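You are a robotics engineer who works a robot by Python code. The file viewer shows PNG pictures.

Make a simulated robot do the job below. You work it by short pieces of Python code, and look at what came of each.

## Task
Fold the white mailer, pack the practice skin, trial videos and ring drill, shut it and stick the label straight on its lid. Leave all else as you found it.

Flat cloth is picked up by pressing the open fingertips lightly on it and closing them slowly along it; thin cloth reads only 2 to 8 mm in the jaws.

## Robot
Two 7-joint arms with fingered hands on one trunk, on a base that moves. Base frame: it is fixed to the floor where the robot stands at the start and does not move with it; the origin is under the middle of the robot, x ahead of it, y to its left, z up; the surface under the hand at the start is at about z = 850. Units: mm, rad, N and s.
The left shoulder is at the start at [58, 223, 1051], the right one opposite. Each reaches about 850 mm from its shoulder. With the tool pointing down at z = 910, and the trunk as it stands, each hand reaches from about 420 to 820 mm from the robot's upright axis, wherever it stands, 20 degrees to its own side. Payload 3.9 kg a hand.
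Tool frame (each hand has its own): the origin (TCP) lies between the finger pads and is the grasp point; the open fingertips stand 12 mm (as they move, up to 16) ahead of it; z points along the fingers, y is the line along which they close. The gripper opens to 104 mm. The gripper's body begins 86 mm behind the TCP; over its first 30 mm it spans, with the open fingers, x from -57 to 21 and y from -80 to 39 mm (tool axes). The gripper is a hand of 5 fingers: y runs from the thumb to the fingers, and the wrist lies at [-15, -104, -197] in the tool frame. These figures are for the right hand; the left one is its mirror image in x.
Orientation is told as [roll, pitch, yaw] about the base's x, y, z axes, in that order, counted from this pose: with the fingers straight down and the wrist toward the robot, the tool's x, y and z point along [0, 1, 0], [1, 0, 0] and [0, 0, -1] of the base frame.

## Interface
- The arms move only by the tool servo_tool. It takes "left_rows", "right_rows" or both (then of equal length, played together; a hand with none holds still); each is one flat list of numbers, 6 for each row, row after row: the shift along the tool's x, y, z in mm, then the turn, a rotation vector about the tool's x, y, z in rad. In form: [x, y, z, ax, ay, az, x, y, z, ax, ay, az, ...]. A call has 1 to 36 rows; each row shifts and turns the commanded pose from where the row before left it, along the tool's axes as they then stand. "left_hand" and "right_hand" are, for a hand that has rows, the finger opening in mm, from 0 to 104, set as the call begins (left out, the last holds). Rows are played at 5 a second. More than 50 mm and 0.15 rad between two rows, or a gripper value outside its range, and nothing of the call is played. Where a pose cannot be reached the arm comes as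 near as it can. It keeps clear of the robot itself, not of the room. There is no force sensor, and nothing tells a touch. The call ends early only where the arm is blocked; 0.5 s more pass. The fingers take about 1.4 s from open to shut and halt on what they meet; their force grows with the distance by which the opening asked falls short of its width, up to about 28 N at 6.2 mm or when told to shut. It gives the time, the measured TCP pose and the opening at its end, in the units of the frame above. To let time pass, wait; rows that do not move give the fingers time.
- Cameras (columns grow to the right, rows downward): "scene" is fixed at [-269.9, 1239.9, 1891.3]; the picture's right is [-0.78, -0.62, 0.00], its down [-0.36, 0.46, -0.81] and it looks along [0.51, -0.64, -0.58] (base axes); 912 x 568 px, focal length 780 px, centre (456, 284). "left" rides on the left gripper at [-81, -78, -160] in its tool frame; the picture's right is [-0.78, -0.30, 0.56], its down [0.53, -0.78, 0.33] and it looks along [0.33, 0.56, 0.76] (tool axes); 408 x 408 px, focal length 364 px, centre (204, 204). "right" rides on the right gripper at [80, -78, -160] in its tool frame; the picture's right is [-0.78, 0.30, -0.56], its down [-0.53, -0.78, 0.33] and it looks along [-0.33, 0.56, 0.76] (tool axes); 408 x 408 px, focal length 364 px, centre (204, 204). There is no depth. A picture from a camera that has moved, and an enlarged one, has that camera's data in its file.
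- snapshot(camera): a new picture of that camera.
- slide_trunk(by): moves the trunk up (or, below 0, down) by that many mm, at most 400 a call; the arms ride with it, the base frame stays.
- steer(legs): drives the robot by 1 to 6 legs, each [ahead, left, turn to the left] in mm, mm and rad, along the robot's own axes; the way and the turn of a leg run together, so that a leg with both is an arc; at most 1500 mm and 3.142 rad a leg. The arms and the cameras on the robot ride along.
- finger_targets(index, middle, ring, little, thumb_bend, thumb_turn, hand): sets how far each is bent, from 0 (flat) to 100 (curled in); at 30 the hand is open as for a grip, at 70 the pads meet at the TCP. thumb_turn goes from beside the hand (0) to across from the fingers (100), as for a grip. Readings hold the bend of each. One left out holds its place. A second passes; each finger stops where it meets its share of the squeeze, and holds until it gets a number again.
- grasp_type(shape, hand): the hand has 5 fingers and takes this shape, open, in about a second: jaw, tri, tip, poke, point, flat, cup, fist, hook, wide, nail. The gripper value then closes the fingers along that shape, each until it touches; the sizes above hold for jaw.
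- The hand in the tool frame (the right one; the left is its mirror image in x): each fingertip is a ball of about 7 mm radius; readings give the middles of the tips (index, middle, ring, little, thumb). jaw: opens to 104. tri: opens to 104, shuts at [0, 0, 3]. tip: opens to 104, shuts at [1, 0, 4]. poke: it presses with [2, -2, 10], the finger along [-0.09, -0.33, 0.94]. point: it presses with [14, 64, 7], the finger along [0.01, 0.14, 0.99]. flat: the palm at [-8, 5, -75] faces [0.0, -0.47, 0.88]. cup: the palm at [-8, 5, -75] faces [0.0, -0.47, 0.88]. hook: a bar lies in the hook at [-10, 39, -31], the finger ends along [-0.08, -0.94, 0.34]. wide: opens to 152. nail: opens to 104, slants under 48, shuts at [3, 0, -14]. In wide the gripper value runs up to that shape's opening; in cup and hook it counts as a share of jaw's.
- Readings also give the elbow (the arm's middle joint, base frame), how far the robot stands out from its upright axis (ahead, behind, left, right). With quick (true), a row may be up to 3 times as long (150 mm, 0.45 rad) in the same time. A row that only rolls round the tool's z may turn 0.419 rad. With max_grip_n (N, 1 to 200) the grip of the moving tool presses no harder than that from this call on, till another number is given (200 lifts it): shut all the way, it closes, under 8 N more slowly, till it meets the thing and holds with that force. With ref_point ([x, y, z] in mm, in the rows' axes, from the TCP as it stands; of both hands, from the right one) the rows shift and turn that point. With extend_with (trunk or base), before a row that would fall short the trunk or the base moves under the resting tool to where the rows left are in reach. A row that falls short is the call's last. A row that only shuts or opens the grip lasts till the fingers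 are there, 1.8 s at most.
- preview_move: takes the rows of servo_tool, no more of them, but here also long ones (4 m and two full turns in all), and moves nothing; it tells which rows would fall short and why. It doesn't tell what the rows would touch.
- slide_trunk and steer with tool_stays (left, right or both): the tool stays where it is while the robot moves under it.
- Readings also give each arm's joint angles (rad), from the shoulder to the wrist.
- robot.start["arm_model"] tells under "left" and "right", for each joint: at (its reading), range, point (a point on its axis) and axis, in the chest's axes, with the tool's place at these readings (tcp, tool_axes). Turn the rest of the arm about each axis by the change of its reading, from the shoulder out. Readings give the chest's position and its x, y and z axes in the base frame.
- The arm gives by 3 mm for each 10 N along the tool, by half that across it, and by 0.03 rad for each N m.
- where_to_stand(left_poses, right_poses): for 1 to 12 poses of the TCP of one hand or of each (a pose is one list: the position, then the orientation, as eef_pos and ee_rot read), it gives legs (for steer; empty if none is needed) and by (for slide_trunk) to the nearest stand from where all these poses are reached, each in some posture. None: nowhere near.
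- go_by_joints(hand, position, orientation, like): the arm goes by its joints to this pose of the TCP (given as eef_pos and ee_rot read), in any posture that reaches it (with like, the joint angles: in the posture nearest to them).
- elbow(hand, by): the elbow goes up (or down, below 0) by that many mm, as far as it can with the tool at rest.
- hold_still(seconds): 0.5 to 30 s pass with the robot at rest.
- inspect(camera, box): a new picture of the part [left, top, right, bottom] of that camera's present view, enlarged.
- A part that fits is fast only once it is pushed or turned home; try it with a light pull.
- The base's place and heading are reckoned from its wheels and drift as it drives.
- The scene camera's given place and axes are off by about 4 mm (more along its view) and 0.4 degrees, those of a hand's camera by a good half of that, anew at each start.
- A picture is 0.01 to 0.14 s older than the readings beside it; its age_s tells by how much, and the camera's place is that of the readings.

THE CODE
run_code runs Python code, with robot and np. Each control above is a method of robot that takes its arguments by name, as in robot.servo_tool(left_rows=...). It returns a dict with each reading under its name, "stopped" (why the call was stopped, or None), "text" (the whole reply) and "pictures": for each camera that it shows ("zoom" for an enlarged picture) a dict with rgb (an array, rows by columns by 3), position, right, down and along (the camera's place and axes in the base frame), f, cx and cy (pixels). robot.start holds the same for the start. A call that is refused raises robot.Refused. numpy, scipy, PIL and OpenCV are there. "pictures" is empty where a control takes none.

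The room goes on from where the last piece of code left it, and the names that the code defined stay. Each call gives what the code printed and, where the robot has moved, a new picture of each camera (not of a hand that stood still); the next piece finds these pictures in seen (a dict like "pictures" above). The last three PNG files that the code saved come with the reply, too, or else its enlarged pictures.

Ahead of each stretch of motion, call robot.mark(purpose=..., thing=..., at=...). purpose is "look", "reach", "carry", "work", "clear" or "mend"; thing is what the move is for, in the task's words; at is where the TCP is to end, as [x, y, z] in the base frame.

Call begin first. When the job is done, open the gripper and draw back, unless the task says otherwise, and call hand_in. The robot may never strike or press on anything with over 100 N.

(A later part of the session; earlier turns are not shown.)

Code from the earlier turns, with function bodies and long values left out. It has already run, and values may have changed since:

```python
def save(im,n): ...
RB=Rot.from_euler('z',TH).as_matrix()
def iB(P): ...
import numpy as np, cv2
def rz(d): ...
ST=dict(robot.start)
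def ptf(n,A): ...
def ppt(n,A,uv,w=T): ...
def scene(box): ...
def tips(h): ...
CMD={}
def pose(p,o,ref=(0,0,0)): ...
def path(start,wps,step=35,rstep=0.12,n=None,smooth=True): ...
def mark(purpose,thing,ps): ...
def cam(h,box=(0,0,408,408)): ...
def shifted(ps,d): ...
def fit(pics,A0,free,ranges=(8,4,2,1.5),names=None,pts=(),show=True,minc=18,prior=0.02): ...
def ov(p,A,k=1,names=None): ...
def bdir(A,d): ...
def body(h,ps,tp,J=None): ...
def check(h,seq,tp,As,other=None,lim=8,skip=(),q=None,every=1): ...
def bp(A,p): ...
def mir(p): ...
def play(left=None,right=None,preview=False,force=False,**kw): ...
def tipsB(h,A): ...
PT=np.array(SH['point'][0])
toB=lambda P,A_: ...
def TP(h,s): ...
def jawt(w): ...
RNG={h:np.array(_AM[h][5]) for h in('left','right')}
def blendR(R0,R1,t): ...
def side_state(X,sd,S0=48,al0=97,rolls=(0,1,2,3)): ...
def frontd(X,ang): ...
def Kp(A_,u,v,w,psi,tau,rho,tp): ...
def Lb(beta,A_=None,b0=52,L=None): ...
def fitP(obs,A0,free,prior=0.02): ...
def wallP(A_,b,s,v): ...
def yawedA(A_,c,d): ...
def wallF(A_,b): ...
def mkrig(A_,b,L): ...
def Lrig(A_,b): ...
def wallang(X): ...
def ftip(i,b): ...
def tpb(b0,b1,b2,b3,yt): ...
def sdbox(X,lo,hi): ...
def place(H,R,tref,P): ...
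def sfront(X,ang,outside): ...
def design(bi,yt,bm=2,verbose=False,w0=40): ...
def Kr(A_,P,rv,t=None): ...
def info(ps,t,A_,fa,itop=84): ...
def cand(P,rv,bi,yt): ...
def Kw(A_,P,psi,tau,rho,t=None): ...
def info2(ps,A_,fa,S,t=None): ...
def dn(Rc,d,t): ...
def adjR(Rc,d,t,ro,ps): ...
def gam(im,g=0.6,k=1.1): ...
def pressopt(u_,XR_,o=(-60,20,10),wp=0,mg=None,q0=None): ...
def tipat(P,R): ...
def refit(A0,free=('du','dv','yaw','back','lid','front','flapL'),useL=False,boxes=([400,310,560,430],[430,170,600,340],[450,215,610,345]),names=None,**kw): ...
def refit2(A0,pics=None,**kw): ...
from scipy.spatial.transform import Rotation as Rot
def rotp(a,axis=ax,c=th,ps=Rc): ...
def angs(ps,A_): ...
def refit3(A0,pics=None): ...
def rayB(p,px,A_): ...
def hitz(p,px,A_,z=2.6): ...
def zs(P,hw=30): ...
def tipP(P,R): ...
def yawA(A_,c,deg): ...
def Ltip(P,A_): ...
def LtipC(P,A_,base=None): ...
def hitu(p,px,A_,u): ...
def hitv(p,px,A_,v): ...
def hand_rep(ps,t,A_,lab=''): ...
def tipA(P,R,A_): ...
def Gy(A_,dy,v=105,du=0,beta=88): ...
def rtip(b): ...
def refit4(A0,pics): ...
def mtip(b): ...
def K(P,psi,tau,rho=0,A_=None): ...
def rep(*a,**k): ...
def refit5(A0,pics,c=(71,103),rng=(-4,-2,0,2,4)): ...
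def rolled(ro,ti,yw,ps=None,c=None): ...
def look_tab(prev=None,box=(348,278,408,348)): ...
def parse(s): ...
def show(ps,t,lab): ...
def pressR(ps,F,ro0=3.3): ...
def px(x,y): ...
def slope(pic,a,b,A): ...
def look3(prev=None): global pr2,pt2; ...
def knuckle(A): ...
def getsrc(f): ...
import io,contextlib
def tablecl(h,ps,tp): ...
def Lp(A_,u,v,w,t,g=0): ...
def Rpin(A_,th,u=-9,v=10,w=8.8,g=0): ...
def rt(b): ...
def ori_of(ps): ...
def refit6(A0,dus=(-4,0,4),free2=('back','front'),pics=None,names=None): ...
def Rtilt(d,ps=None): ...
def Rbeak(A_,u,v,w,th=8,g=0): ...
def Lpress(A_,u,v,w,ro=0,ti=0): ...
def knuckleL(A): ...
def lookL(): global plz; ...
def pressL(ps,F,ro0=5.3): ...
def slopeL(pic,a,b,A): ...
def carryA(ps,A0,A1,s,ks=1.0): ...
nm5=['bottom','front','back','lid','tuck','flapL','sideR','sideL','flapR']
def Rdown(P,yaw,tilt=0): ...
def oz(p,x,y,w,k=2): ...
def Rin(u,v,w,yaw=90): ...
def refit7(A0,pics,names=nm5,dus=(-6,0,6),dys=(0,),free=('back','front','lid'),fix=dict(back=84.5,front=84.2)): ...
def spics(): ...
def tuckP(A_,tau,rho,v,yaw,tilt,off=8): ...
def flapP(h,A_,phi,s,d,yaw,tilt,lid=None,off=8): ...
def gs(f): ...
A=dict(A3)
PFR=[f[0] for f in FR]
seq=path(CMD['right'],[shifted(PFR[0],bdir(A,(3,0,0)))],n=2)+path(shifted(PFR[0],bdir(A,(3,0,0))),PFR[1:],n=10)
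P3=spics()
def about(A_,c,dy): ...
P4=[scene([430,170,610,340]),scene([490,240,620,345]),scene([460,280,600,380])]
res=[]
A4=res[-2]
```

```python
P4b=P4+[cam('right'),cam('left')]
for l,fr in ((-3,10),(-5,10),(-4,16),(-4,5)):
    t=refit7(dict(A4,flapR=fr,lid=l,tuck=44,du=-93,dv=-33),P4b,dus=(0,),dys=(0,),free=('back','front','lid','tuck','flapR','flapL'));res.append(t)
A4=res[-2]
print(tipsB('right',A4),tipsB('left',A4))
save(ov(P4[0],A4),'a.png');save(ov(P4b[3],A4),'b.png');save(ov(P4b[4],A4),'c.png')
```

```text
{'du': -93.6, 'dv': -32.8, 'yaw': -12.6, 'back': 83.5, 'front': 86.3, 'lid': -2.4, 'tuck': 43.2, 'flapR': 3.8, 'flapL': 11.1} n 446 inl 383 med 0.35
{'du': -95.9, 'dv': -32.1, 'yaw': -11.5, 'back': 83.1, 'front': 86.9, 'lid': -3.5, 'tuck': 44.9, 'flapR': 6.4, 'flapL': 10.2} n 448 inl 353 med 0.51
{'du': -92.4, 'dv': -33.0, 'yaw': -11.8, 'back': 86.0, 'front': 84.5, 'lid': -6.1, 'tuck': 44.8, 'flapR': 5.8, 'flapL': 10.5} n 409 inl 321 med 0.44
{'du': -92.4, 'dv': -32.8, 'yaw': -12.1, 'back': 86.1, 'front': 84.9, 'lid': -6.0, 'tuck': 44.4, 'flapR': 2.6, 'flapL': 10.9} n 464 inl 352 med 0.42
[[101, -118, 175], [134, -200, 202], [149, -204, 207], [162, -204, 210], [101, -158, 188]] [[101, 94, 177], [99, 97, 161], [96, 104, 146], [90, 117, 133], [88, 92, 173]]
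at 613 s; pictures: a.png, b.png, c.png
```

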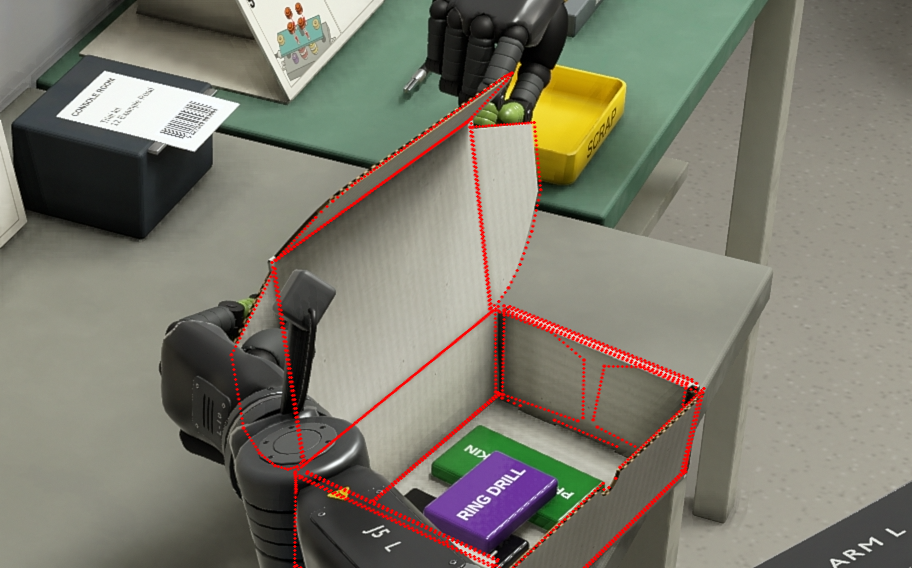

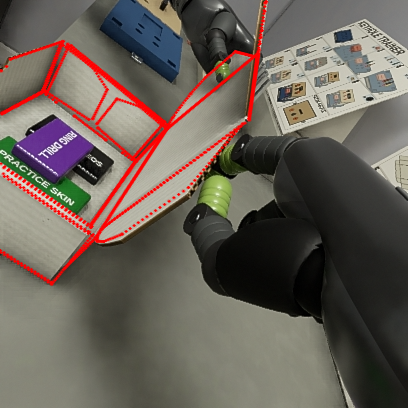

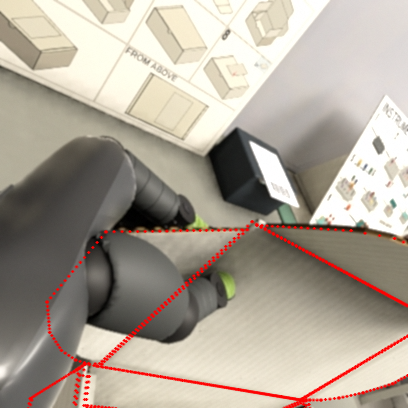

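```python
A=dict(res[-4],lid=-4.0,back=84.5,front=85,du=-93.0,dv=-32.8,yaw=-12.4,flapR=4,flapL=10.5,tuck=44)
def Rside(h,A_,psi,t=12,roll=0):
    sg=1 if h=='right' else -1;a=np.radians(psi);t=np.radians(t)
    z=np.array([np.cos(a)*np.cos(t),sg*np.sin(a)*np.cos(t),-np.sin(t)]);y=np.array([np.sin(a),-sg*np.cos(a),0])
    R=np.c_[np.cross(y,z),y,z]@rz(sg*roll)
    return RB@rz(A_['yaw'])@R
FD=np.array([0.01,0.14,0.99]);FN=np.array([0,-0.99,0.14])
def edgeP(h,A_,phi,psi,s=98,back=16,gap=0,t=12):
    sg=1 if h=='left' else -1;n='flapL' if h=='left' else 'flapR';At=dict(A_);At[n]=phi
    ref=PT-back*FD+(8.5+gap)*FN
    return pose(ppt(n,At,(142+s,sg*166),0),Rside(h,A_,psi,t),mir(ref) if h=='left' else ref),At
def faceP(h,A_,phi,psi,s=98,d=47,off=8,t=12,roll=0):
    sg=1 if h=='left' else -1;n='flapL' if h=='left' else 'flapR';At=dict(A_);At[n]=phi
    return pose(ppt(n,At,(142+s,sg*(103.5+d)),-off),Rside(h,A_,psi,t,roll),mir(PT) if h=='left' else PT),At
PIV=(93,93,0)
E0,_=edgeP('right',A,4,44,gap=10)
print(np.degrees(Rot.from_matrix(CMD['right'][1].T@E0[1]).magnitude()),np.degrees(Rot.from_matrix(CMD['right'][1].T@E0[1]).as_rotvec()))
qR=np.array(ST['right_joint angles']);qL=np.array(ST['left_joint angles'])
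tipc=lambda ps,h='right': iB(ps[0]+ps[1]@(PT if h=='right' else mir(PT)))
print(toB(tipc(CMD['right']),A),toB(tipc(E0),A))
w1=pose(bp(A,(122,-150,178)),blendR(CMD['right'][1],E0[1],0.12),PT)
w2=pose(bp(A,(128,-185,178)),blendR(CMD['right'][1],E0[1],0.55),PT)
seq=path(CMD['right'],[w1,w2,E0])
oL=body('left',CMD['left'],TP('left',jawt(0)))
q=check('right',seq,TP('right','point'),A,other=oL,q=qR,every=2)
EE=[edgeP('right',about(A,PIV,dy),f,44) for f,dy in((4,0),(15,0.5),(28,2),(40,4),(52,6))]
FF=[faceP('right',about(A,PIV,dy),f,ps) for f,dy,ps in((52,6,46),(65,9,54),(80,11,64),(95,13,72))]
q=check('right',[e[0] for e in EE+FF],TP('right','point'),[e[1] for e in EE+FF],other=oL,q=q)
print([toB(tipc(e[0]),A).round().tolist() for e in EE+FF])
```

```text
138.06742447339133 [-79.52558125   8.44755634 112.54747629]
[ 100.63397486 -116.85206938  177.04343674] [ 114.54451341 -171.66339046  166.62094939]
0  [ 0.9  0.8 -0.7  1.5  2.  -1.3 -1. ] elb [-303. -514.  204.] idx-flapR:8
2  [ 0.7  0.8 -0.4  1.5  1.9 -1.2 -0.9] elb [-332. -506.  159.] 
4  [ 0.5  0.7 -0.2  1.6  1.8 -1.2 -0.7] elb [-363. -490.  119.] 
6  [ 0.3  0.6 -0.   1.7  1.7 -1.1 -0.5] elb [-400. -470.   84.] 
8  [ 0.2  0.5  0.1  1.9  1.6 -0.9 -0.4] elb [-439. -447.   58.] 
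10  [ 0.   0.4  0.1  2.   1.5 -0.8 -0.1] elb [-476. -428.   43.] 
12  [-0.1  0.4  0.1  2.1  1.2 -0.6  0.2] elb [-505. -409.   34.] 
14  [-0.1  0.3  0.1  2.2  0.8 -0.5  0.6] elb [-524. -373.   23.] 
16  [-0.1  0.2 -0.1  2.3  0.2 -0.6  1.1] elb [-533. -343.   17.] 
18  [-0.1  0.2 -0.3  2.3 -0.3 -0.7  1.7] elb [-523. -333.   15.] 
20  [-0.   0.1 -0.5  2.3 -0.7 -1.   2. ] elb [-492. -315.   12.] thumb-flapR:7
0  [ 0.   0.1 -0.5  2.3 -0.7 -1.   2.1] elb [-489. -317.   12.] idx-flapR:5
1  [-0.   0.1 -0.5  2.3 -0.7 -1.1  2.1] elb [-495. -319.   12.] idx-flapR:5
2  [-0.   0.1 -0.5  2.3 -0.7 -1.1  2.1] elb [-498. -321.   12.] idx-flapR:5
3  [-0.   0.1 -0.5  2.4 -0.7 -1.   2. ] elb [-498. -324.   13.] idx-flapR:5
4  [-0.   0.1 -0.5  2.4 -0.6 -1.   2. ] elb [-496. -326.   13.] idx-flapR:2
5  [-0.   0.2 -0.5  2.4 -0.6 -1.   2. ] elb [-499. -332.   14.] idx-flapR:1
6  [-0.   0.3 -0.4  2.4 -0.2 -0.9  1.9] elb [-496. -375.   23.] idx-flapR:1
7  [ 0.   0.5 -0.3  2.4  0.2 -0.8  1.7] elb [-484. -429.   43.] idx-flapR:1
8  [ 0.1  0.6 -0.3  2.3  0.5 -0.6  1.6] elb [-464. -474.   71.] idx-flapR:1
[[109.0, -164.0, 166.0], [99.0, -162.0, 168.0], [93.0, -157.0, 170.0], [90.0, -150.0, 172.0], [89.0, -142.0, 174.0], [88.0, -141.0, 174.0], [92.0, -134.0, 175.0], [92.0, -125.0, 176.0], [94.0, -113.0, 176.0]]
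at 613 s; pictures: none, as the robot has not moved
```

```python
def edgeQ(h,A_,phi,psi,s=100,back=15,gap=0,tilt=52):
    sg=1 if h=='left' else -1;n='flapL' if h=='left' else 'flapR';At=dict(A_);At[n]=phi
    ref=PT-back*FD+(8+gap)*np.array([1,0,0])
    return pose(ppt(n,At,(142+s,sg*166),0),(A_['yaw']-sg*psi,tilt,0),mir(ref) if h=='left' else ref),At
E0,_=edgeQ('right',A,4,28,gap=7)
print(np.degrees(Rot.from_matrix(CMD['right'][1].T@E0[1]).magnitude()))
print(toB(tipc(CMD['right']),A),toB(tipc(E0),A))
w1=pose(bp(A,(114,-150,176)),blendR(CMD['right'][1],E0[1],0.15),PT)
w2=pose(bp(A,(116,-182,170)),blendR(CMD['right'][1],E0[1],0.6),PT)
seq=path(CMD['right'],[w1,w2,E0])
q=check('right',seq,TP('right','point'),A,other=oL,q=qR,every=1)
EE=[edgeQ('right',about(A,PIV,dy),f,28) for f,dy in((4,0),(15,0.5),(28,2),(40,4),(55,6))]
FF=[flapP('right',about(A,PIV,dy),f,93,49,ps,ti) for f,dy,ps,ti in((58,6.5,36,50),(68,9,50,45),(80,11,64,40),(95,13,78,35))]
q=check('right',[e[0] for e in EE+FF],TP('right','point'),[e[1] for e in EE+FF],other=oL,q=q)
print([toB(tipc(e[0]),A).round().tolist() for e in EE+FF])
At=dict(about(A,PIV,13),flapR=80);At['du']+=20;print(At['du'],At['dv'])
print('left pad-side');LE=[edgeP('left',At,f,42) for f in (10,30,50)]+[faceP('left',At,f,ps) for f,ps in((65,55),(80,68),(95,80))]
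q=check('left',[e[0] for e in LE],TP('left','point'),[e[1] for e in LE],q=qL)
LL=[faceP('left',dict(At,back=88,flapR=95,lid=l),95,80) for l in (20,40,58)]
q=check('left',[e[0] for e in LL],TP('left','point'),[e[1] for e in LL],q=q)
print('left palm-down');LE=[edgeQ('left',At,f,28) for f in (10,30,55)]+[flapP('left',At,f,93,49,ps,ti) for f,ps,ti in((68,50,45),(80,64,40),(95,78,35))]
print(np.degrees(Rot.from_matrix(CMD['left'][1].T@LE[0][0][1]).magnitude()))
q=check('left',[e[0] for e in LE],TP('left','point'),[e[1] for e in LE],q=qL)
print(RNG)
```

```text
74.20728505853063
[ 100.63397486 -116.85206938  177.04343674] [ 109.6944279  -172.9146181   163.70409655]
0  [ 0.9  0.8 -0.7  1.5  2.  -1.2 -1. ] elb [-314. -525.  207.] idx-flapR:7
1  [ 0.8  0.9 -0.5  1.6  1.9 -1.2 -0.9] elb [-339. -529.  184.] 
2  [ 0.6  0.9 -0.3  1.7  1.8 -1.1 -0.9] elb [-364. -530.  163.] 
3  [ 0.5  0.8 -0.2  1.8  1.7 -1.  -0.8] elb [-390. -529.  144.] 
4  [ 0.3  0.8 -0.1  1.9  1.6 -0.9 -0.7] elb [-417. -525.  127.] 
5  [ 0.2  0.8 -0.   2.   1.5 -0.8 -0.7] elb [-442. -519.  112.] 
6  [ 0.1  0.7  0.   2.1  1.3 -0.7 -0.5] elb [-464. -506.   96.] 
7  [ 0.   0.6  0.   2.1  1.1 -0.7 -0.4] elb [-483. -480.   73.] 
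8  [-0.   0.5  0.1  2.2  0.9 -0.6 -0.4] elb [-501. -443.   49.] 
9  [-0.1  0.4  0.   2.2  0.7 -0.6 -0.3] elb [-517. -403.   32.] 
10  [-0.1  0.2 -0.   2.3  0.4 -0.5 -0.1] elb [-532. -368.   22.] idx-flapR:8
0  [-0.1  0.3 -0.1  2.3  0.3 -0.5 -0. ] elb [-532. -378.   25.] idx-flapR:1
1  [-0.2  0.3 -0.1  2.3  0.3 -0.5  0. ] elb [-537. -390.   29.] idx-flapR:1
2  [-0.2  0.4 -0.1  2.3  0.3 -0.5  0.1] elb [-537. -404.   34.] idx-flapR:1
3  [-0.1  0.4 -0.1  2.3  0.3 -0.5  0.1] elb [-531. -419.   39.] idx-flapR:1
4  [-0.1  0.4 -0.2  2.3  0.3 -0.5  0.2] elb [-524. -427.   42.] idx-flapR:1
5  [-0.   0.7 -0.2  2.3  0.5 -0.4  0.2] elb [-497. -494.   83.] idx-flapR:1
6  [ 0.1  0.8 -0.2  2.1  1.4 -0.6 -0.6] elb [-454. -510.  101.] idx-flapR:1
7  [ 0.4  0.7 -0.2  1.8  1.7 -1.  -0.8] elb [-395. -490.  102.] idx-flapR:1
8  [ 0.7  0.6 -0.3  1.6  1.9 -1.3 -1. ] elb [-327. -477.  134.] idx-flapR:1
[[106.0, -167.0, 164.0], [97.0, -165.0, 166.0], [91.0, -160.0, 168.0], [88.0, -154.0, 170.0], [85.0, -143.0, 171.0], [83.0, -140.0, 170.0], [87.0, -134.0, 171.0], [89.0, -125.0, 171.0], [91.0, -114.0, 172.0]]
-54.22011751656727 -55.908640215262736
left pad-side
0  [ 0.3  0.5 -0.5  2.2 -0.3 -0.9  2.2] elb [-418.  300.   56.] idx-flapL:5
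1  [ 0.1  0.3 -0.4  2.2 -0.3 -0.9  2. ] elb [-453.  243.   26.] idx-flapL:5
2  [ 0.1  0.2 -0.4  2.3 -0.3 -0.9  1.9] elb [-468.  219.   19.] idx-flapL:3
3  [ 0.1  0.4 -0.3  2.3  0.1 -0.8  1.8] elb [-474.  274.   34.] idx-flapL:1
4  [ 0.1  0.6 -0.3  2.3  0.5 -0.6  1.6] elb [-465.  340.   69.] idx-flapL:1
5  [ 0.2  0.9 -0.4  2.2  0.9 -0.4  1.4] elb [-441.  400.  126.] idx-flapL:1
0  [-0.   0.9 -0.3  2.3  0.8 -0.4  1.4] elb [-493.  401.  120.] idx-flapL:1
1  [-0.1  0.9 -0.3  2.3  0.8 -0.3  1.3] elb [-518.  402.  121.] idx-flapL:1
2  [-0.2  0.9 -0.4  2.2  0.8 -0.1  1.3] elb [-526.  403.  123.] idx-flapL:1 idx-sideL:8 idx-ridgeL:7 idx-innerL:7
left palm-down
86.89484213882594
0  [ 0.7  1.1 -1.1  1.9 -1.  -0.3  2.1] elb [-398.  445.  220.] idx-flapL:1
1  [ 0.5  1.1 -0.9  2.  -0.8 -0.3  1.9] elb [-417.  445.  204.] idx-flapL:1
2  [ 0.4  1.1 -0.8  2.1 -0.7 -0.4  1.7] elb [-424.  442.  196.] idx-flapL:1
3  [ 0.7  1.2 -0.9  1.9 -0.6  0.2  1.7] elb [-402.  451.  230.] idx-flapL:1
4  [ 0.9  1.1 -1.1  1.7 -0.6  0.6  1.8] elb [-365.  441.  245.] idx-flapL:1
5  [ 1.1  1.  -1.2  1.5 -0.6  0.9  1.8] elb [-317.  416.  254.] idx-flapL:1
{'left': array([[-1.15192,  2.96706],
       [-0.40143,  2.56563],
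       [-2.56563,  2.56563],
       [ 0.03491,  2.51327],
       [-2.86234,  2.86234],
       [-2.00713,  2.00713],
       [-3.00197,  3.00197]]), 'right': array([[-1.15192,  2.96706],
       [-0.40143,  2.56563],
       [-2.56563,  2.56563],
       [ 0.03491,  2.51327],
       [-2.86234,  2.86234],
       [-2.00713,  2.00713],
       [-3.00197,  3.00197]])}
at 613 s; pictures: none, as the robot has not moved
```

```python
E0,_=edgeQ('right',A,4,28,gap=6,back=17)
w1=pose(bp(A,(116,-148,176)),blendR(CMD['right'][1],E0[1],0.18),PT)
w2=pose(bp(A,(117,-178,170)),blendR(CMD['right'][1],E0[1],0.65),PT)
seq=path(CMD['right'],[w1,w2,E0],rstep=0.135)
mark('mend','right lid flap of the mailer: finger to its free edge',E0)
r=play(right=seq)
P4=[scene([430,170,610,340]),scene([490,240,620,345]),scene([460,280,600,380]),cam('right'),cam('left')]
A4=refit7(dict(A,flapR=0),P4,dus=(0,2),dys=(0,1.5),free=('back','front','lid','tuck','flapR','flapL'))
print(tipsB('right',A4),tipsB('left',A4), ppt('flapR',dict(A4,du=0,dv=0,yaw=0),(242,-166),0))
save(ov(P4[0],A4),'a.png');save(ov(P4[3],A4),'b.png')
```

```text
NOTE ["right joints allow a turn about the tool's z of: [2.269, -5.236]"]
t 615.6
left [ 21.3  43.5 171.9] jaw 0.0  err [-1.  -0.8  2.6] [ 0.  -0.3 -0.1] q [ 1.3   1.   -1.59  1.73 -0.06  0.14  2.9 ] elb [-310.  422.  279.]
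right [ -50.  -244.   114.8] point 95.8  err [4.2 2.9 1.1] [ 0.4 -0.   0.2] q [ 0.96  1.17 -1.59  2.27  2.34  0.94 -1.22] elb [-383. -580.  251.]
{'du': -90.3, 'dv': -35.2, 'yaw': -9.1, 'back': 84.2, 'front': 84.5, 'lid': -3.7, 'tuck': 41.8, 'flapR': 1.7, 'flapL': 10.4} n 375 inl 338 med 0.33
[[102, -172, 164], [33, -229, 144], [32, -246, 146], [35, -259, 148], [63, -184, 155]] [[102, 91, 177], [101, 94, 161], [97, 101, 145], [92, 116, 133], [89, 92, 174]] [  93.9758884  -165.99651537  170.7569007 ]
at 616 s; pictures: scene, right, a.png, b.png
```

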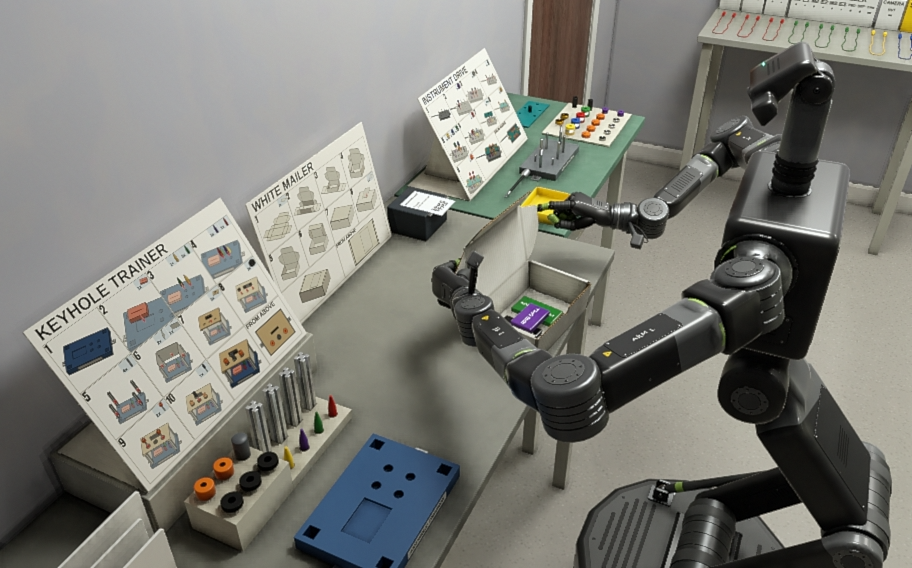

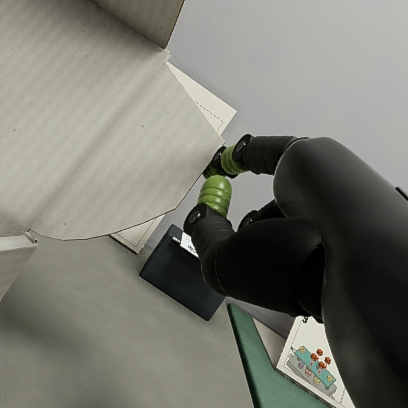

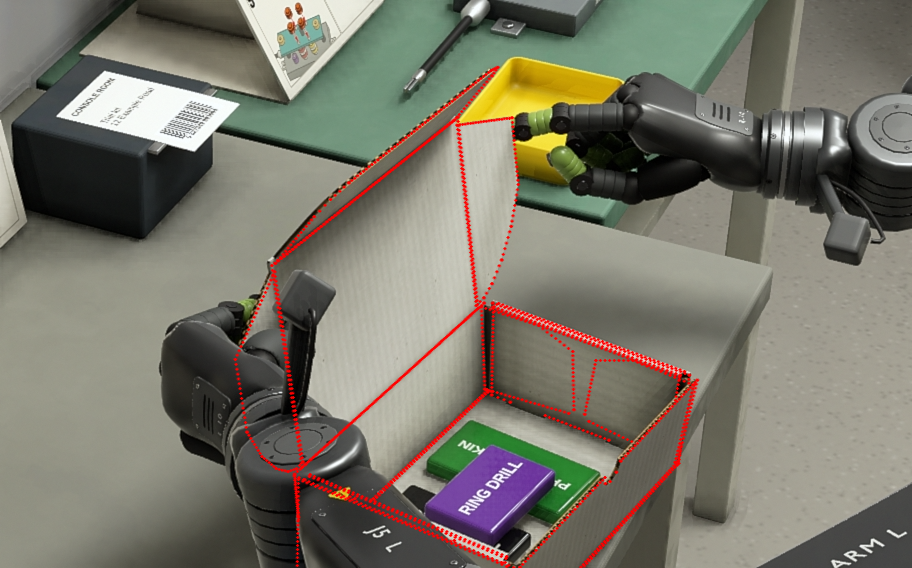

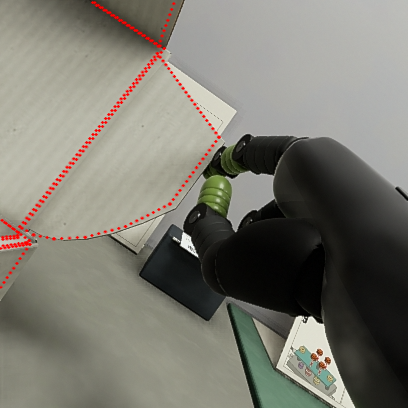

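```python
A=dict(A4)
OFFR=np.array([3.5,2,0.])
EE=[edgeQ('right',about(A,PIV,dy),f,28,back=12,gap=g) for f,dy,g in((6,0,0),(16,0.5,-2),(28,1.5,-2),(40,3,-2),(52,4.5,-2))]
W_=[shifted(e[0],-OFFR) for e in EE]
print([toB(tipc(e),A).round().tolist() for e in [CMD['right']]+W_])
mark('work','right lid flap of the mailer',W_[-1])
r=play(right=path(CMD['right'],W_,n=7))
def pics5(): return [scene([430,170,610,340]),scene([490,240,620,345]),scene([460,280,600,380]),cam('right'),cam('left')]
P4=pics5()
A4=refit7(dict(about(A,PIV,4),flapR=50),P4,dus=(0,),dys=(-3,0,3),free=('back','front','lid','tuck','flapR','flapL'))
print(tipsB('right',A4),tipsB('left',A4))
save(ov(P4[0],A4),'a.png');save(ov(P4[3],A4),'b.png')
```

```text
[[98.0, -175.0, 163.0], [99.0, -170.0, 166.0], [90.0, -167.0, 167.0], [82.0, -162.0, 169.0], [78.0, -156.0, 171.0], [74.0, -147.0, 173.0]]
NOTE ["right joints allow a turn about the tool's z of: [2.094, -0.698]"]
t 617.7
left [ 22.3  44.1 171.4] jaw 0.0  err [ 0.  -0.2  2.1] [ 0.1 -0.2  0.1] q [ 1.3   1.   -1.59  1.73 -0.06  0.14  2.9 ] elb [-313.  425.  279.]
right [ -66.7 -218.8  123.3] point 0.0  err [ 2.7  1.1 -0.3] [ 0.5 -0.2  0.2] q [ 0.97  1.19 -1.58  2.3   2.3   0.81 -1.19] elb [-385. -584.  256.]
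{'du': -81.8, 'dv': -41.5, 'yaw': -4.9, 'back': 83.8, 'front': 84.5, 'lid': -2.6, 'tuck': 42.3, 'flapR': 53.4, 'flapL': 11.1} n 381 inl 359 med 0.28
[[56, -143, 175], [-8, -207, 153], [-7, -224, 154], [-4, -236, 156], [19, -161, 164]] [[101, 89, 176], [99, 93, 161], [96, 101, 145], [92, 115, 133], [88, 91, 172]]
at 618 s; pictures: scene, right, a.png, b.png
```

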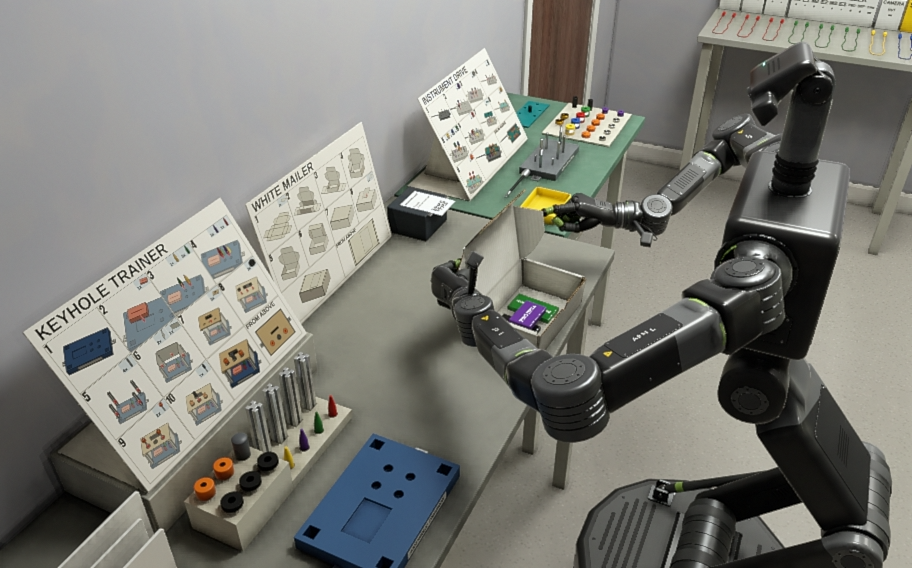

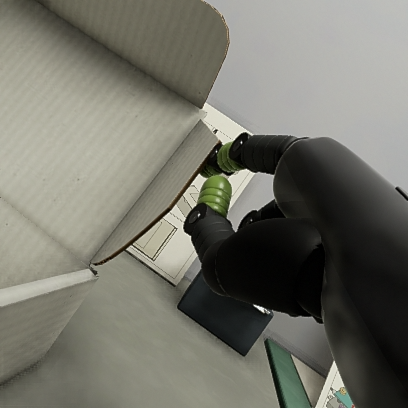

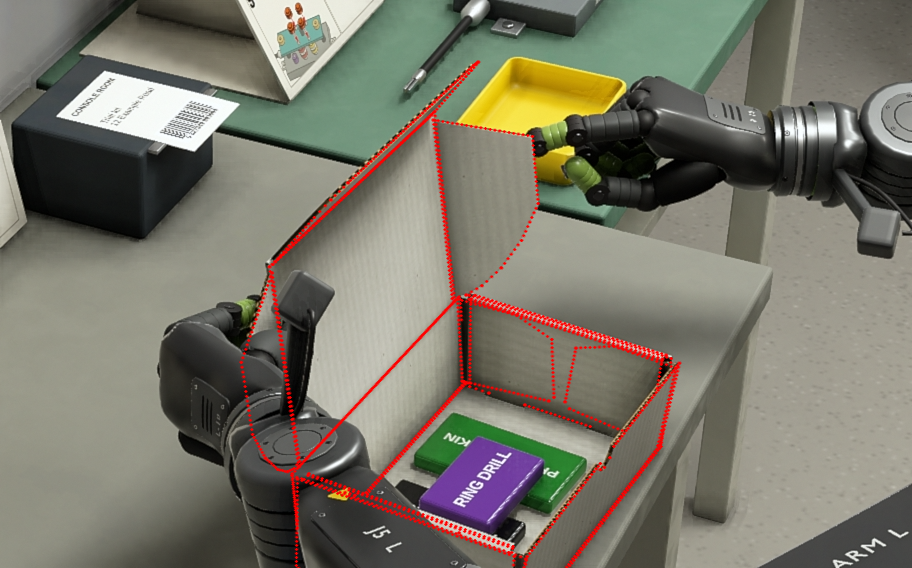

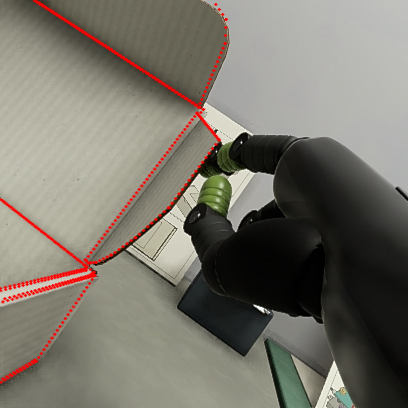

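```python
A=dict(A4)
def mv(A_,dy,du): 
    t=about(A_,PIV,dy);t['du']+=du;return t
st=[(63,1.2,3,52.5,35,50),(75,2.5,7,51,44,48),(86,3.5,11,49,52,46),(94,4.5,14,48,58,45)]
FF=[flapP('right',mv(A,dy,du),f,100,d,ps,ti,off=7.5) for f,dy,du,d,ps,ti in st]
W_=[shifted(e[0],(-2.7,-1,0.5)) for e in FF]
print([toB(tipc(e),A).round().tolist() for e in [CMD['right']]+W_])
sR=path(CMD['right'],W_,n=8);sL=path(CMD['left'],[shifted(CMD['left'],(14,0,0))],n=8)
mark('work','right lid flap of the mailer',W_[-1])
r=play(right=sR,left=sL)
P4=pics5()
A4=refit7(dict(mv(A,4.5,14),flapR=92),P4,dus=(-3,0),dys=(-3,0),free=('back','front','lid','tuck','flapR','flapL'))
print(tipsB('right',A4),tipsB('left',A4))
def onflap(h,A_):
    n='flapL' if h=='left' else 'flapR';R,t=ptf(n,A_);x=(tips(h)[0]-t)@R;return dict(s=round(x[0]-142,1),d=round(abs(x[1])-103.5,1),off=round(-x[2],1))
print(onflap('right',A4))
save(ov(P4[0],A4),'a.png');save(ov(P4[3],A4),'b.png')
```

```text
[[54.0, -147.0, 173.0], [57.0, -137.0, 178.0], [62.0, -127.0, 178.0], [68.0, -118.0, 179.0], [74.0, -112.0, 179.0]]
NOTE ["left joints allow a turn about the tool's z of: [1.92, -0.524]", "right joints allow a turn about the tool's z of: [0.175, -4.712]"]
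t 620.6
left [ 33.8  43.5 171.1] jaw 0.0  err [-2.5 -0.8  1.8] [ 0.2 -0.4 -0.3] q [ 1.35  0.96 -1.66  1.66  0.17  0.18  2.69] elb [-300.  418.  292.]
right [ -28.5 -201.3  134.3] point 96.1  err [ 1.3  1.4 -0.2] [0.2 0.1 0.3] q [ 1.52  1.12 -1.93  1.86  0.7   0.34  0.65] elb [-338. -571.  322.]
{'du': -64.6, 'dv': -44.2, 'yaw': -3.4, 'back': 86.1, 'front': 85.3, 'lid': -5.6, 'tuck': 44.0, 'flapR': 91.9, 'flapL': 7.6} n 138 inl 105 med 0.59
[[54, -110, 179], [32, -199, 170], [42, -212, 172], [52, -221, 174], [30, -144, 175]] [[97, 88, 176], [96, 92, 161], [95, 99, 144], [90, 114, 133], [84, 90, 171]]
{'s': np.float64(101.3), 'd': np.float64(39.1), 'off': np.float64(7.1)}
at 621 s; pictures: scene, right, left, a.png, b.png
```

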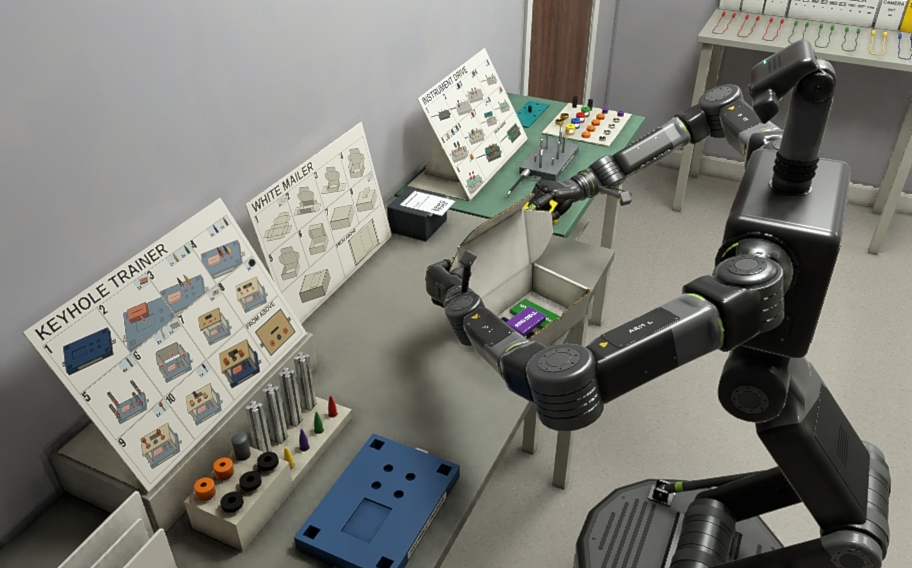

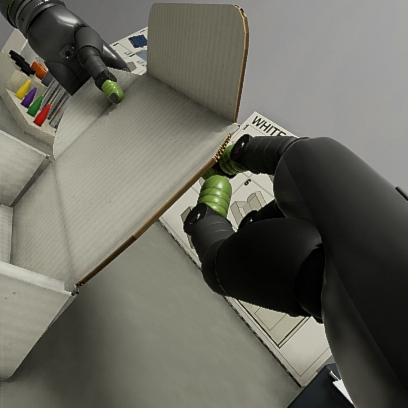

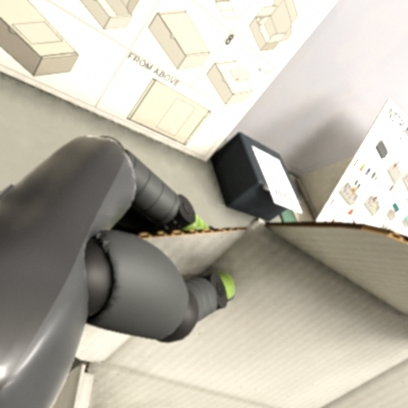

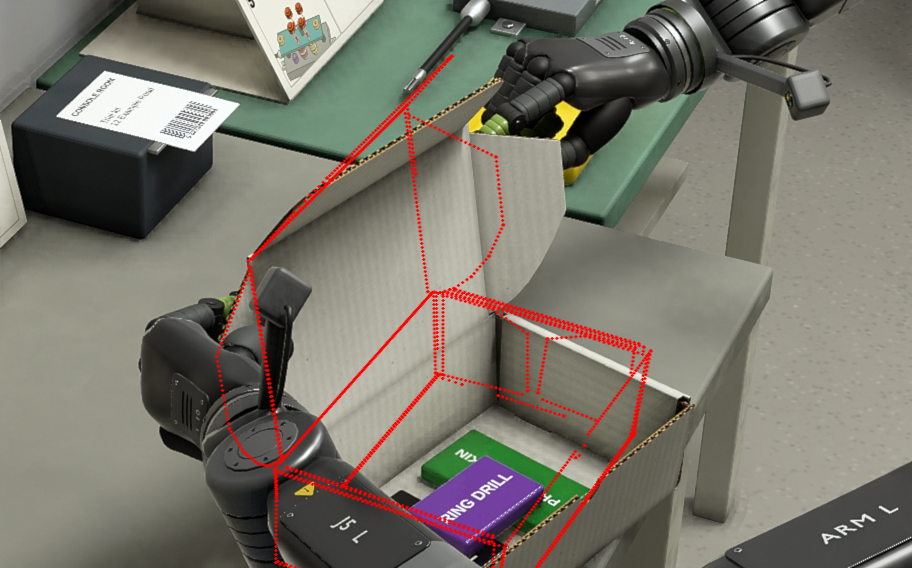

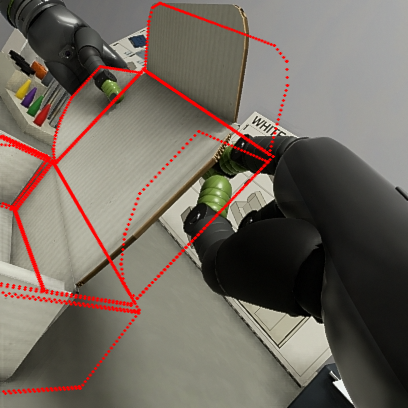

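```python
def refit8(A0,pics,cands,free=('back','front','lid','tuck','flapR','flapL'),names=nm5):
    best=None
    for c in cands:
        t=dict(A0,**c) if isinstance(c,dict) else c
        with contextlib.redirect_stdout(io.StringIO()) as f:
            t=fit(pics,t,['du','dv','yaw'],names=[n for n in names if n not in('flapR','flapL','tuck')],ranges=(8,4,2));t=fit(pics,t,['du','dv','yaw']+list(free),names=names,ranges=(6,3,2,1.5))
        s=f.getvalue().strip().split('\n')[-1];inl=int(s.split('inl')[1].split()[0])
        if best is None or inl>best[0]: best=(inl,t,s)
    print(best[2]);return best[1]
A4=refit8(A,P4,[dict(mv(A,dy,12),flapR=f,lid=-5) for dy in(-11,-14,-17) for f in (25,40)])
print(tipsB('right',A4),tipsB('left',A4),onflap('right',A4))
print([bp(A4,c).round().tolist() for c in [(-71.5,-116,0),(-71.5,116,0),(71.5,-116,0),(71.5,116,0)]])
save(ov(P4[0],A4),'a.png');save(ov(P4[3],A4),'b.png')
```

```text
{'du': -85.6, 'dv': -21.9, 'yaw': -16.0, 'back': 84.7, 'front': 86.1, 'lid': -5.0, 'tuck': 44.9, 'flapR': 28.8, 'flapL': 6.2} n 372 inl 350 med 0.26
[[103, -111, 179], [101, -202, 170], [114, -214, 172], [125, -220, 174], [88, -149, 175]] [[101, 92, 176], [100, 95, 161], [97, 102, 144], [89, 116, 133], [89, 90, 171]] {'s': np.float64(109.3), 'd': np.float64(4.0), 'off': np.float64(8.0)}
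[[-186.0, -114.0, 0.0], [-122.0, 109.0, 0.0], [-49.0, -153.0, 0.0], [15.0, 70.0, 0.0]]
at 621 s; pictures: a.png, b.png
```

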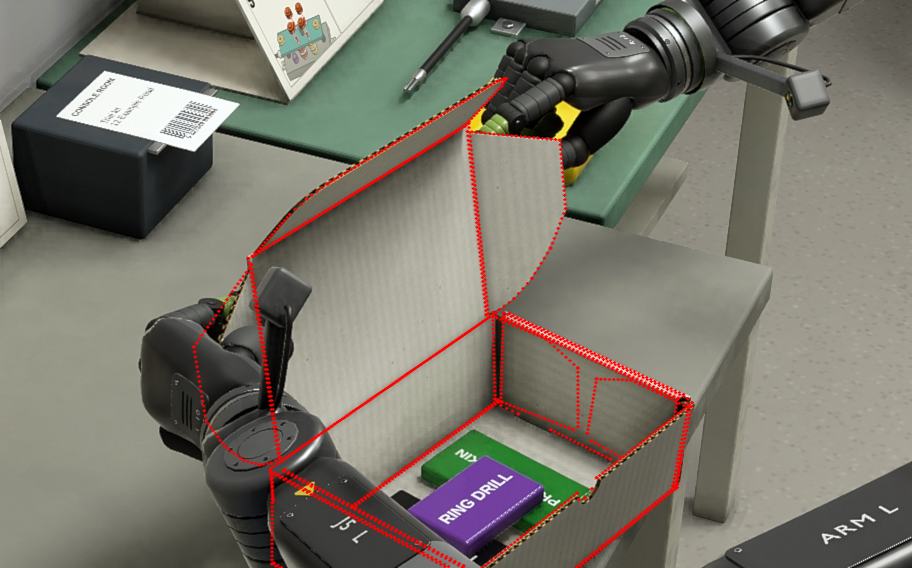

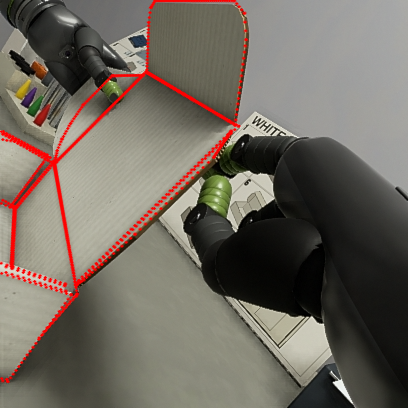

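```python
A=dict(A4);Ap=dict(about(A,PIV,3.5),flapR=26)
E0,_=edgeQ('right',Ap,26,6,gap=8,back=15,tilt=60)
print(toB(tipc(CMD['right']),A),toB(tipc(E0),A))
w1=pose(bp(A,(116,-140,177)),blendR(CMD['right'][1],E0[1],0.15),PT)
w2=pose(bp(A,(108,-176,174)),blendR(CMD['right'][1],E0[1],0.62),PT)
seq=path(CMD['right'],[w1,w2,E0],rstep=0.13)
oL=body('left',CMD['left'],TP('left',jawt(0)));qR=np.array(ST['right_joint angles'])
q=check('right',seq,TP('right','point'),Ap,other=oL,q=qR,every=1)
EE=[edgeQ('right',about(Ap,PIV,dy),f,4,back=14,tilt=60) for f,dy in((30,0.5),(45,4),(60,7.5),(75,10),(88,11))]
q=check('right',[e[0] for e in EE],TP('right','point'),[e[1] for e in EE],other=oL,q=q)
print([tipc(e[0]).round().tolist() for e in EE])
play(right=seq+path(E0,[e[0] for e in EE]),preview=True)
```

```text
[ 102.91131495 -113.03057569  178.58805936] [ 101.51020978 -174.31351375  169.54768975]
0  [ 1.2  1.2 -1.5  1.9  0.7  0.2  0.5] elb [-375. -587.  284.] idx-flapR:7 thumb-flapR:4
1  [ 0.6  1.2 -0.9  2.   0.7  0.   0.4] elb [-413. -583.  225.] 
2  [ 0.2  1.  -0.5  2.1  0.5 -0.1  0.4] elb [-451. -561.  165.] 
3  [ 0.   0.8 -0.3  2.2  0.4 -0.3  0.4] elb [-484. -526.  115.] 
4  [-0.1  0.6 -0.2  2.3  0.2 -0.4  0.4] elb [-512. -479.   75.] 
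5  [-0.2  0.4 -0.1  2.3  0.  -0.4  0.4] elb [-534. -426.   45.] 
6  [-0.2  0.3 -0.2  2.3 -0.2 -0.4  0.4] elb [-550. -373.   28.] 
7  [-0.2  0.2 -0.2  2.3 -0.6 -0.5  0.7] elb [-558. -340.   22.] 
8  [-0.2  0.2 -0.4  2.3 -1.1 -0.6  1. ] elb [-545. -348.   22.] 
0  [-0.1  0.3 -0.5  2.2 -1.2 -0.8  1.1] elb [-524. -368.   24.] idx-flapR:1
1  [-0.1  0.4 -0.6  2.2 -1.1 -0.8  1.1] elb [-507. -394.   31.] idx-flapR:1
2  [-0.   0.4 -0.6  2.2 -1.  -0.8  1.2] elb [-493. -410.   36.] idx-flapR:2
3  [ 0.   0.4 -0.6  2.2 -1.  -0.8  1.2] elb [-481. -415.   39.] idx-flapR:2
4  [ 0.1  0.4 -0.7  2.2 -1.  -0.8  1.2] elb [-472. -412.   38.] idx-flapR:0
[[-38.0, -208.0, 171.0], [-34.0, -200.0, 173.0], [-28.0, -189.0, 175.0], [-23.0, -176.0, 176.0], [-21.0, -163.0, 176.0]]
PREVIEW: every row is in reach
at 621 s; pictures: scene
```

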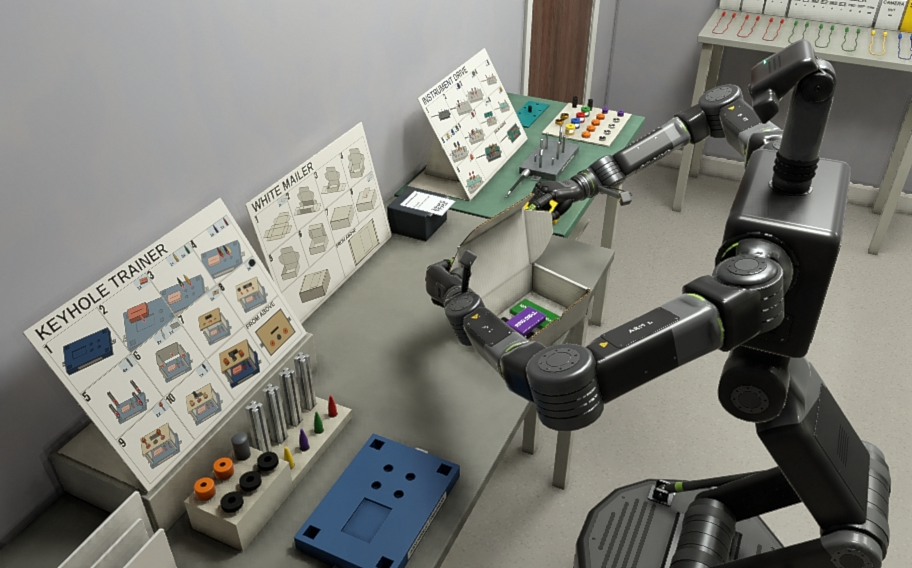

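```python
E0s=shifted(E0,(-2,-2,0));seq=path(CMD['right'],[w1,w2,E0s],rstep=0.13)
mark('mend','right lid flap of the mailer: finger back to its free edge',E0s)
r=play(right=seq)
P4=pics5()
A4=refit8(A,P4,[dict(about(A,PIV,dy),flapR=f) for dy in(1,4) for f in (15,25)])
print(tipsB('right',A4),tipsB('left',A4),onflap('right',A4),ppt('flapR',dict(A4,du=0,dv=0,yaw=0),(242,-166),0))
save(ov(P4[0],A4),'a.png');save(ov(P4[3],A4),'b.png')
```

```text
NOTE ["right joints allow a turn about the tool's z of: [1.92, -1.396]"]
t 623.2
left [ 33.7  45.1 170.4] jaw 0.0  err [-2.6  0.8  1.1] [ 0.  -0.4 -0.1] q [ 1.36  0.96 -1.67  1.67  0.17  0.18  2.7 ] elb [-302.  418.  290.]
right [ -67.6 -227.2  117. ] point 96.1  err [2.4 2.2 1.2] [ 0.  -0.2  0.1] q [ 0.6   0.82 -1.35  2.26  2.17  1.48 -1.55] elb [-367. -513.  144.]
{'du': -83.7, 'dv': -30.2, 'yaw': -12.0, 'back': 80.8, 'front': 88.6, 'lid': -0.4, 'tuck': 43.8, 'flapR': 27.8, 'flapL': 17.2} n 314 inl 290 med 0.2
[[86, -173, 171], [5, -204, 140], [-1, -220, 140], [-3, -233, 142], [47, -172, 157]] [[104, 94, 175], [102, 96, 159], [100, 104, 144], [93, 118, 132], [91, 93, 171]] {'s': np.float64(98.8), 'd': np.float64(68.1), 'off': np.float64(20.0)} [  71.58499165 -159.15231507  174.74638693]
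at 623 s; pictures: scene, right, a.png, b.png
```

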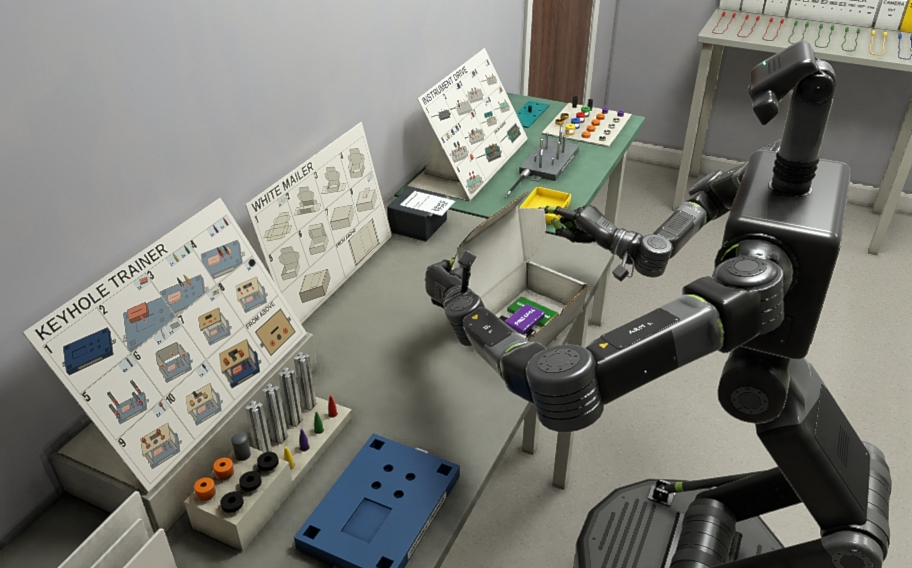

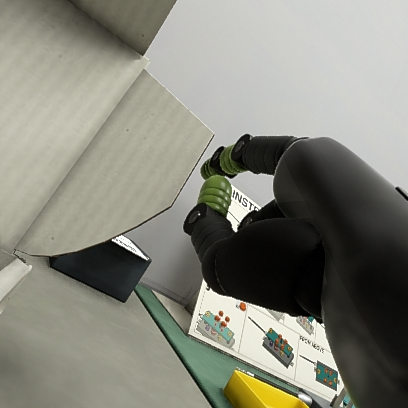

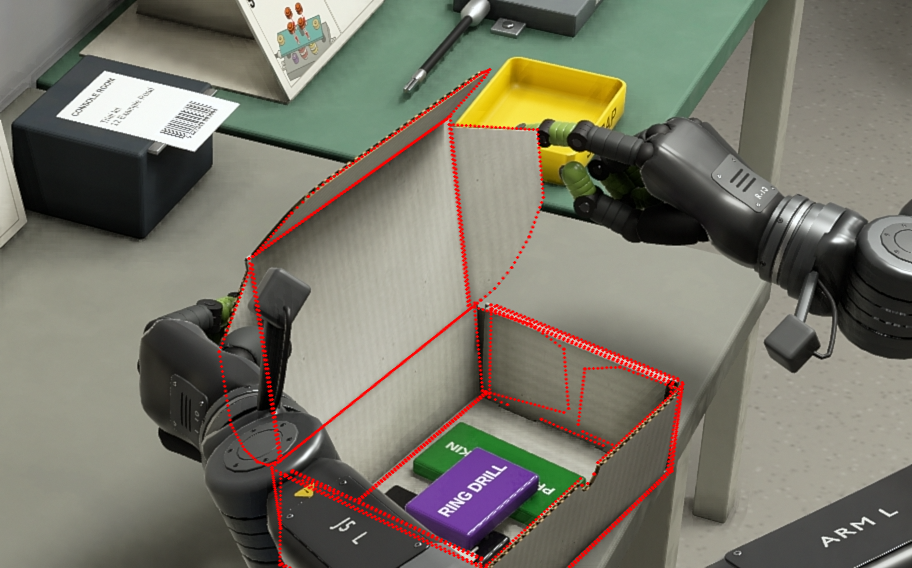

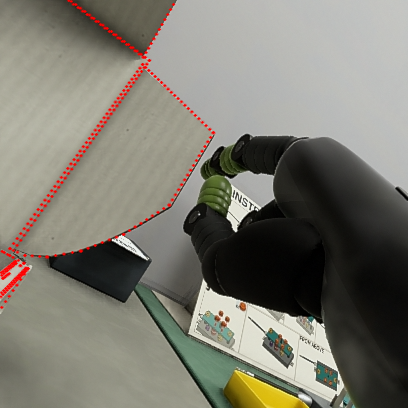

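```python
A=dict(A4,back=84.5,front=84.8,lid=-4.2,flapL=8);A['du']+=4.0;A['dv']+=-0.8
print(ppt('flapR',A,(242,-166),0),ppt('flapR',A4,(242,-166),0))
EE=[edgeQ('right',about(A,PIV,dy),f,ps,back=15,tilt=60,gap=g) for f,dy,ps,g in((29,0,6,0),(45,3.5,5,-1),(60,7,4,-1),(74,9.5,3,-1))]
W_=[shifted(e[0],(-2.4,-2,-1)) for e in EE]
print([tipc(e).round().tolist() for e in [CMD['right']]+W_])
mark('work','right lid flap of the mailer',W_[-1])
r=play(right=path(CMD['right'],W_,n=8))
P4=pics5()
def refit9(A0,pics,cands,free=('lid','tuck','flapR','flapL'),names=nm5):
    t=refit8(dict(A0,back=84.5,front=84.6),pics,[dict(c,back=84.5,front=84.6) for c in cands],free=free,names=names);return t
A4=refit9(A,P4,[dict(about(A,PIV,dy),flapR=f) for dy in(3,6,9.5) for f in (60,75)])
print(tipsB('right',A4),tipsB('left',A4),onflap('right',A4),ppt('flapR',dict(A4,du=0,dv=0,yaw=0),(242,-166),0))
save(ov(P4[0],A4),'a.png');save(ov(P4[3],A4),'b.png')
```

```text
[ -47.18469215 -200.56568631  175.3402117 ] [ -46.75579332 -200.70550005  174.74638693]
[[-38.0, -219.0, 170.0], [-38.0, -211.0, 169.0], [-34.0, -202.0, 171.0], [-29.0, -192.0, 173.0], [-24.0, -180.0, 174.0]]
NOTE ["right joints allow a turn about the tool's z of: [2.094, -1.745]"]
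t 625.3
left [ 34.6  46.3 169.2] jaw 0.0  err [-1.6  2.  -0.1] [ 0.  -0.3  0. ] q [ 1.36  0.96 -1.67  1.67  0.17  0.18  2.7 ] elb [-302.  418.  290.]
right [ -52.3 -193.6  120.2] point 96.1  err [ 2.   0.  -0.1] [0.7 0.1 0.6] q [ 0.67  0.79 -1.37  2.22  2.22  1.36 -1.52] elb [-349. -504.  148.]
{'du': -71.2, 'dv': -39.4, 'yaw': -5.6, 'lid': -4.5, 'tuck': 44.2, 'flapR': 66.5, 'flapL': 14.0} n 331 inl 289 med 0.39
[[63, -135, 173], [-17, -168, 143], [-23, -184, 143], [-24, -196, 145], [24, -135, 160]] [[101, 91, 174], [99, 94, 157], [98, 102, 142], [92, 117, 131], [89, 92, 170]] {'s': np.float64(97.3), 'd': np.float64(42.5), 'off': np.float64(14.6)} [  39.49885947 -129.18245637  180.35023646]
at 625 s; pictures: scene, right, a.png, b.png
```

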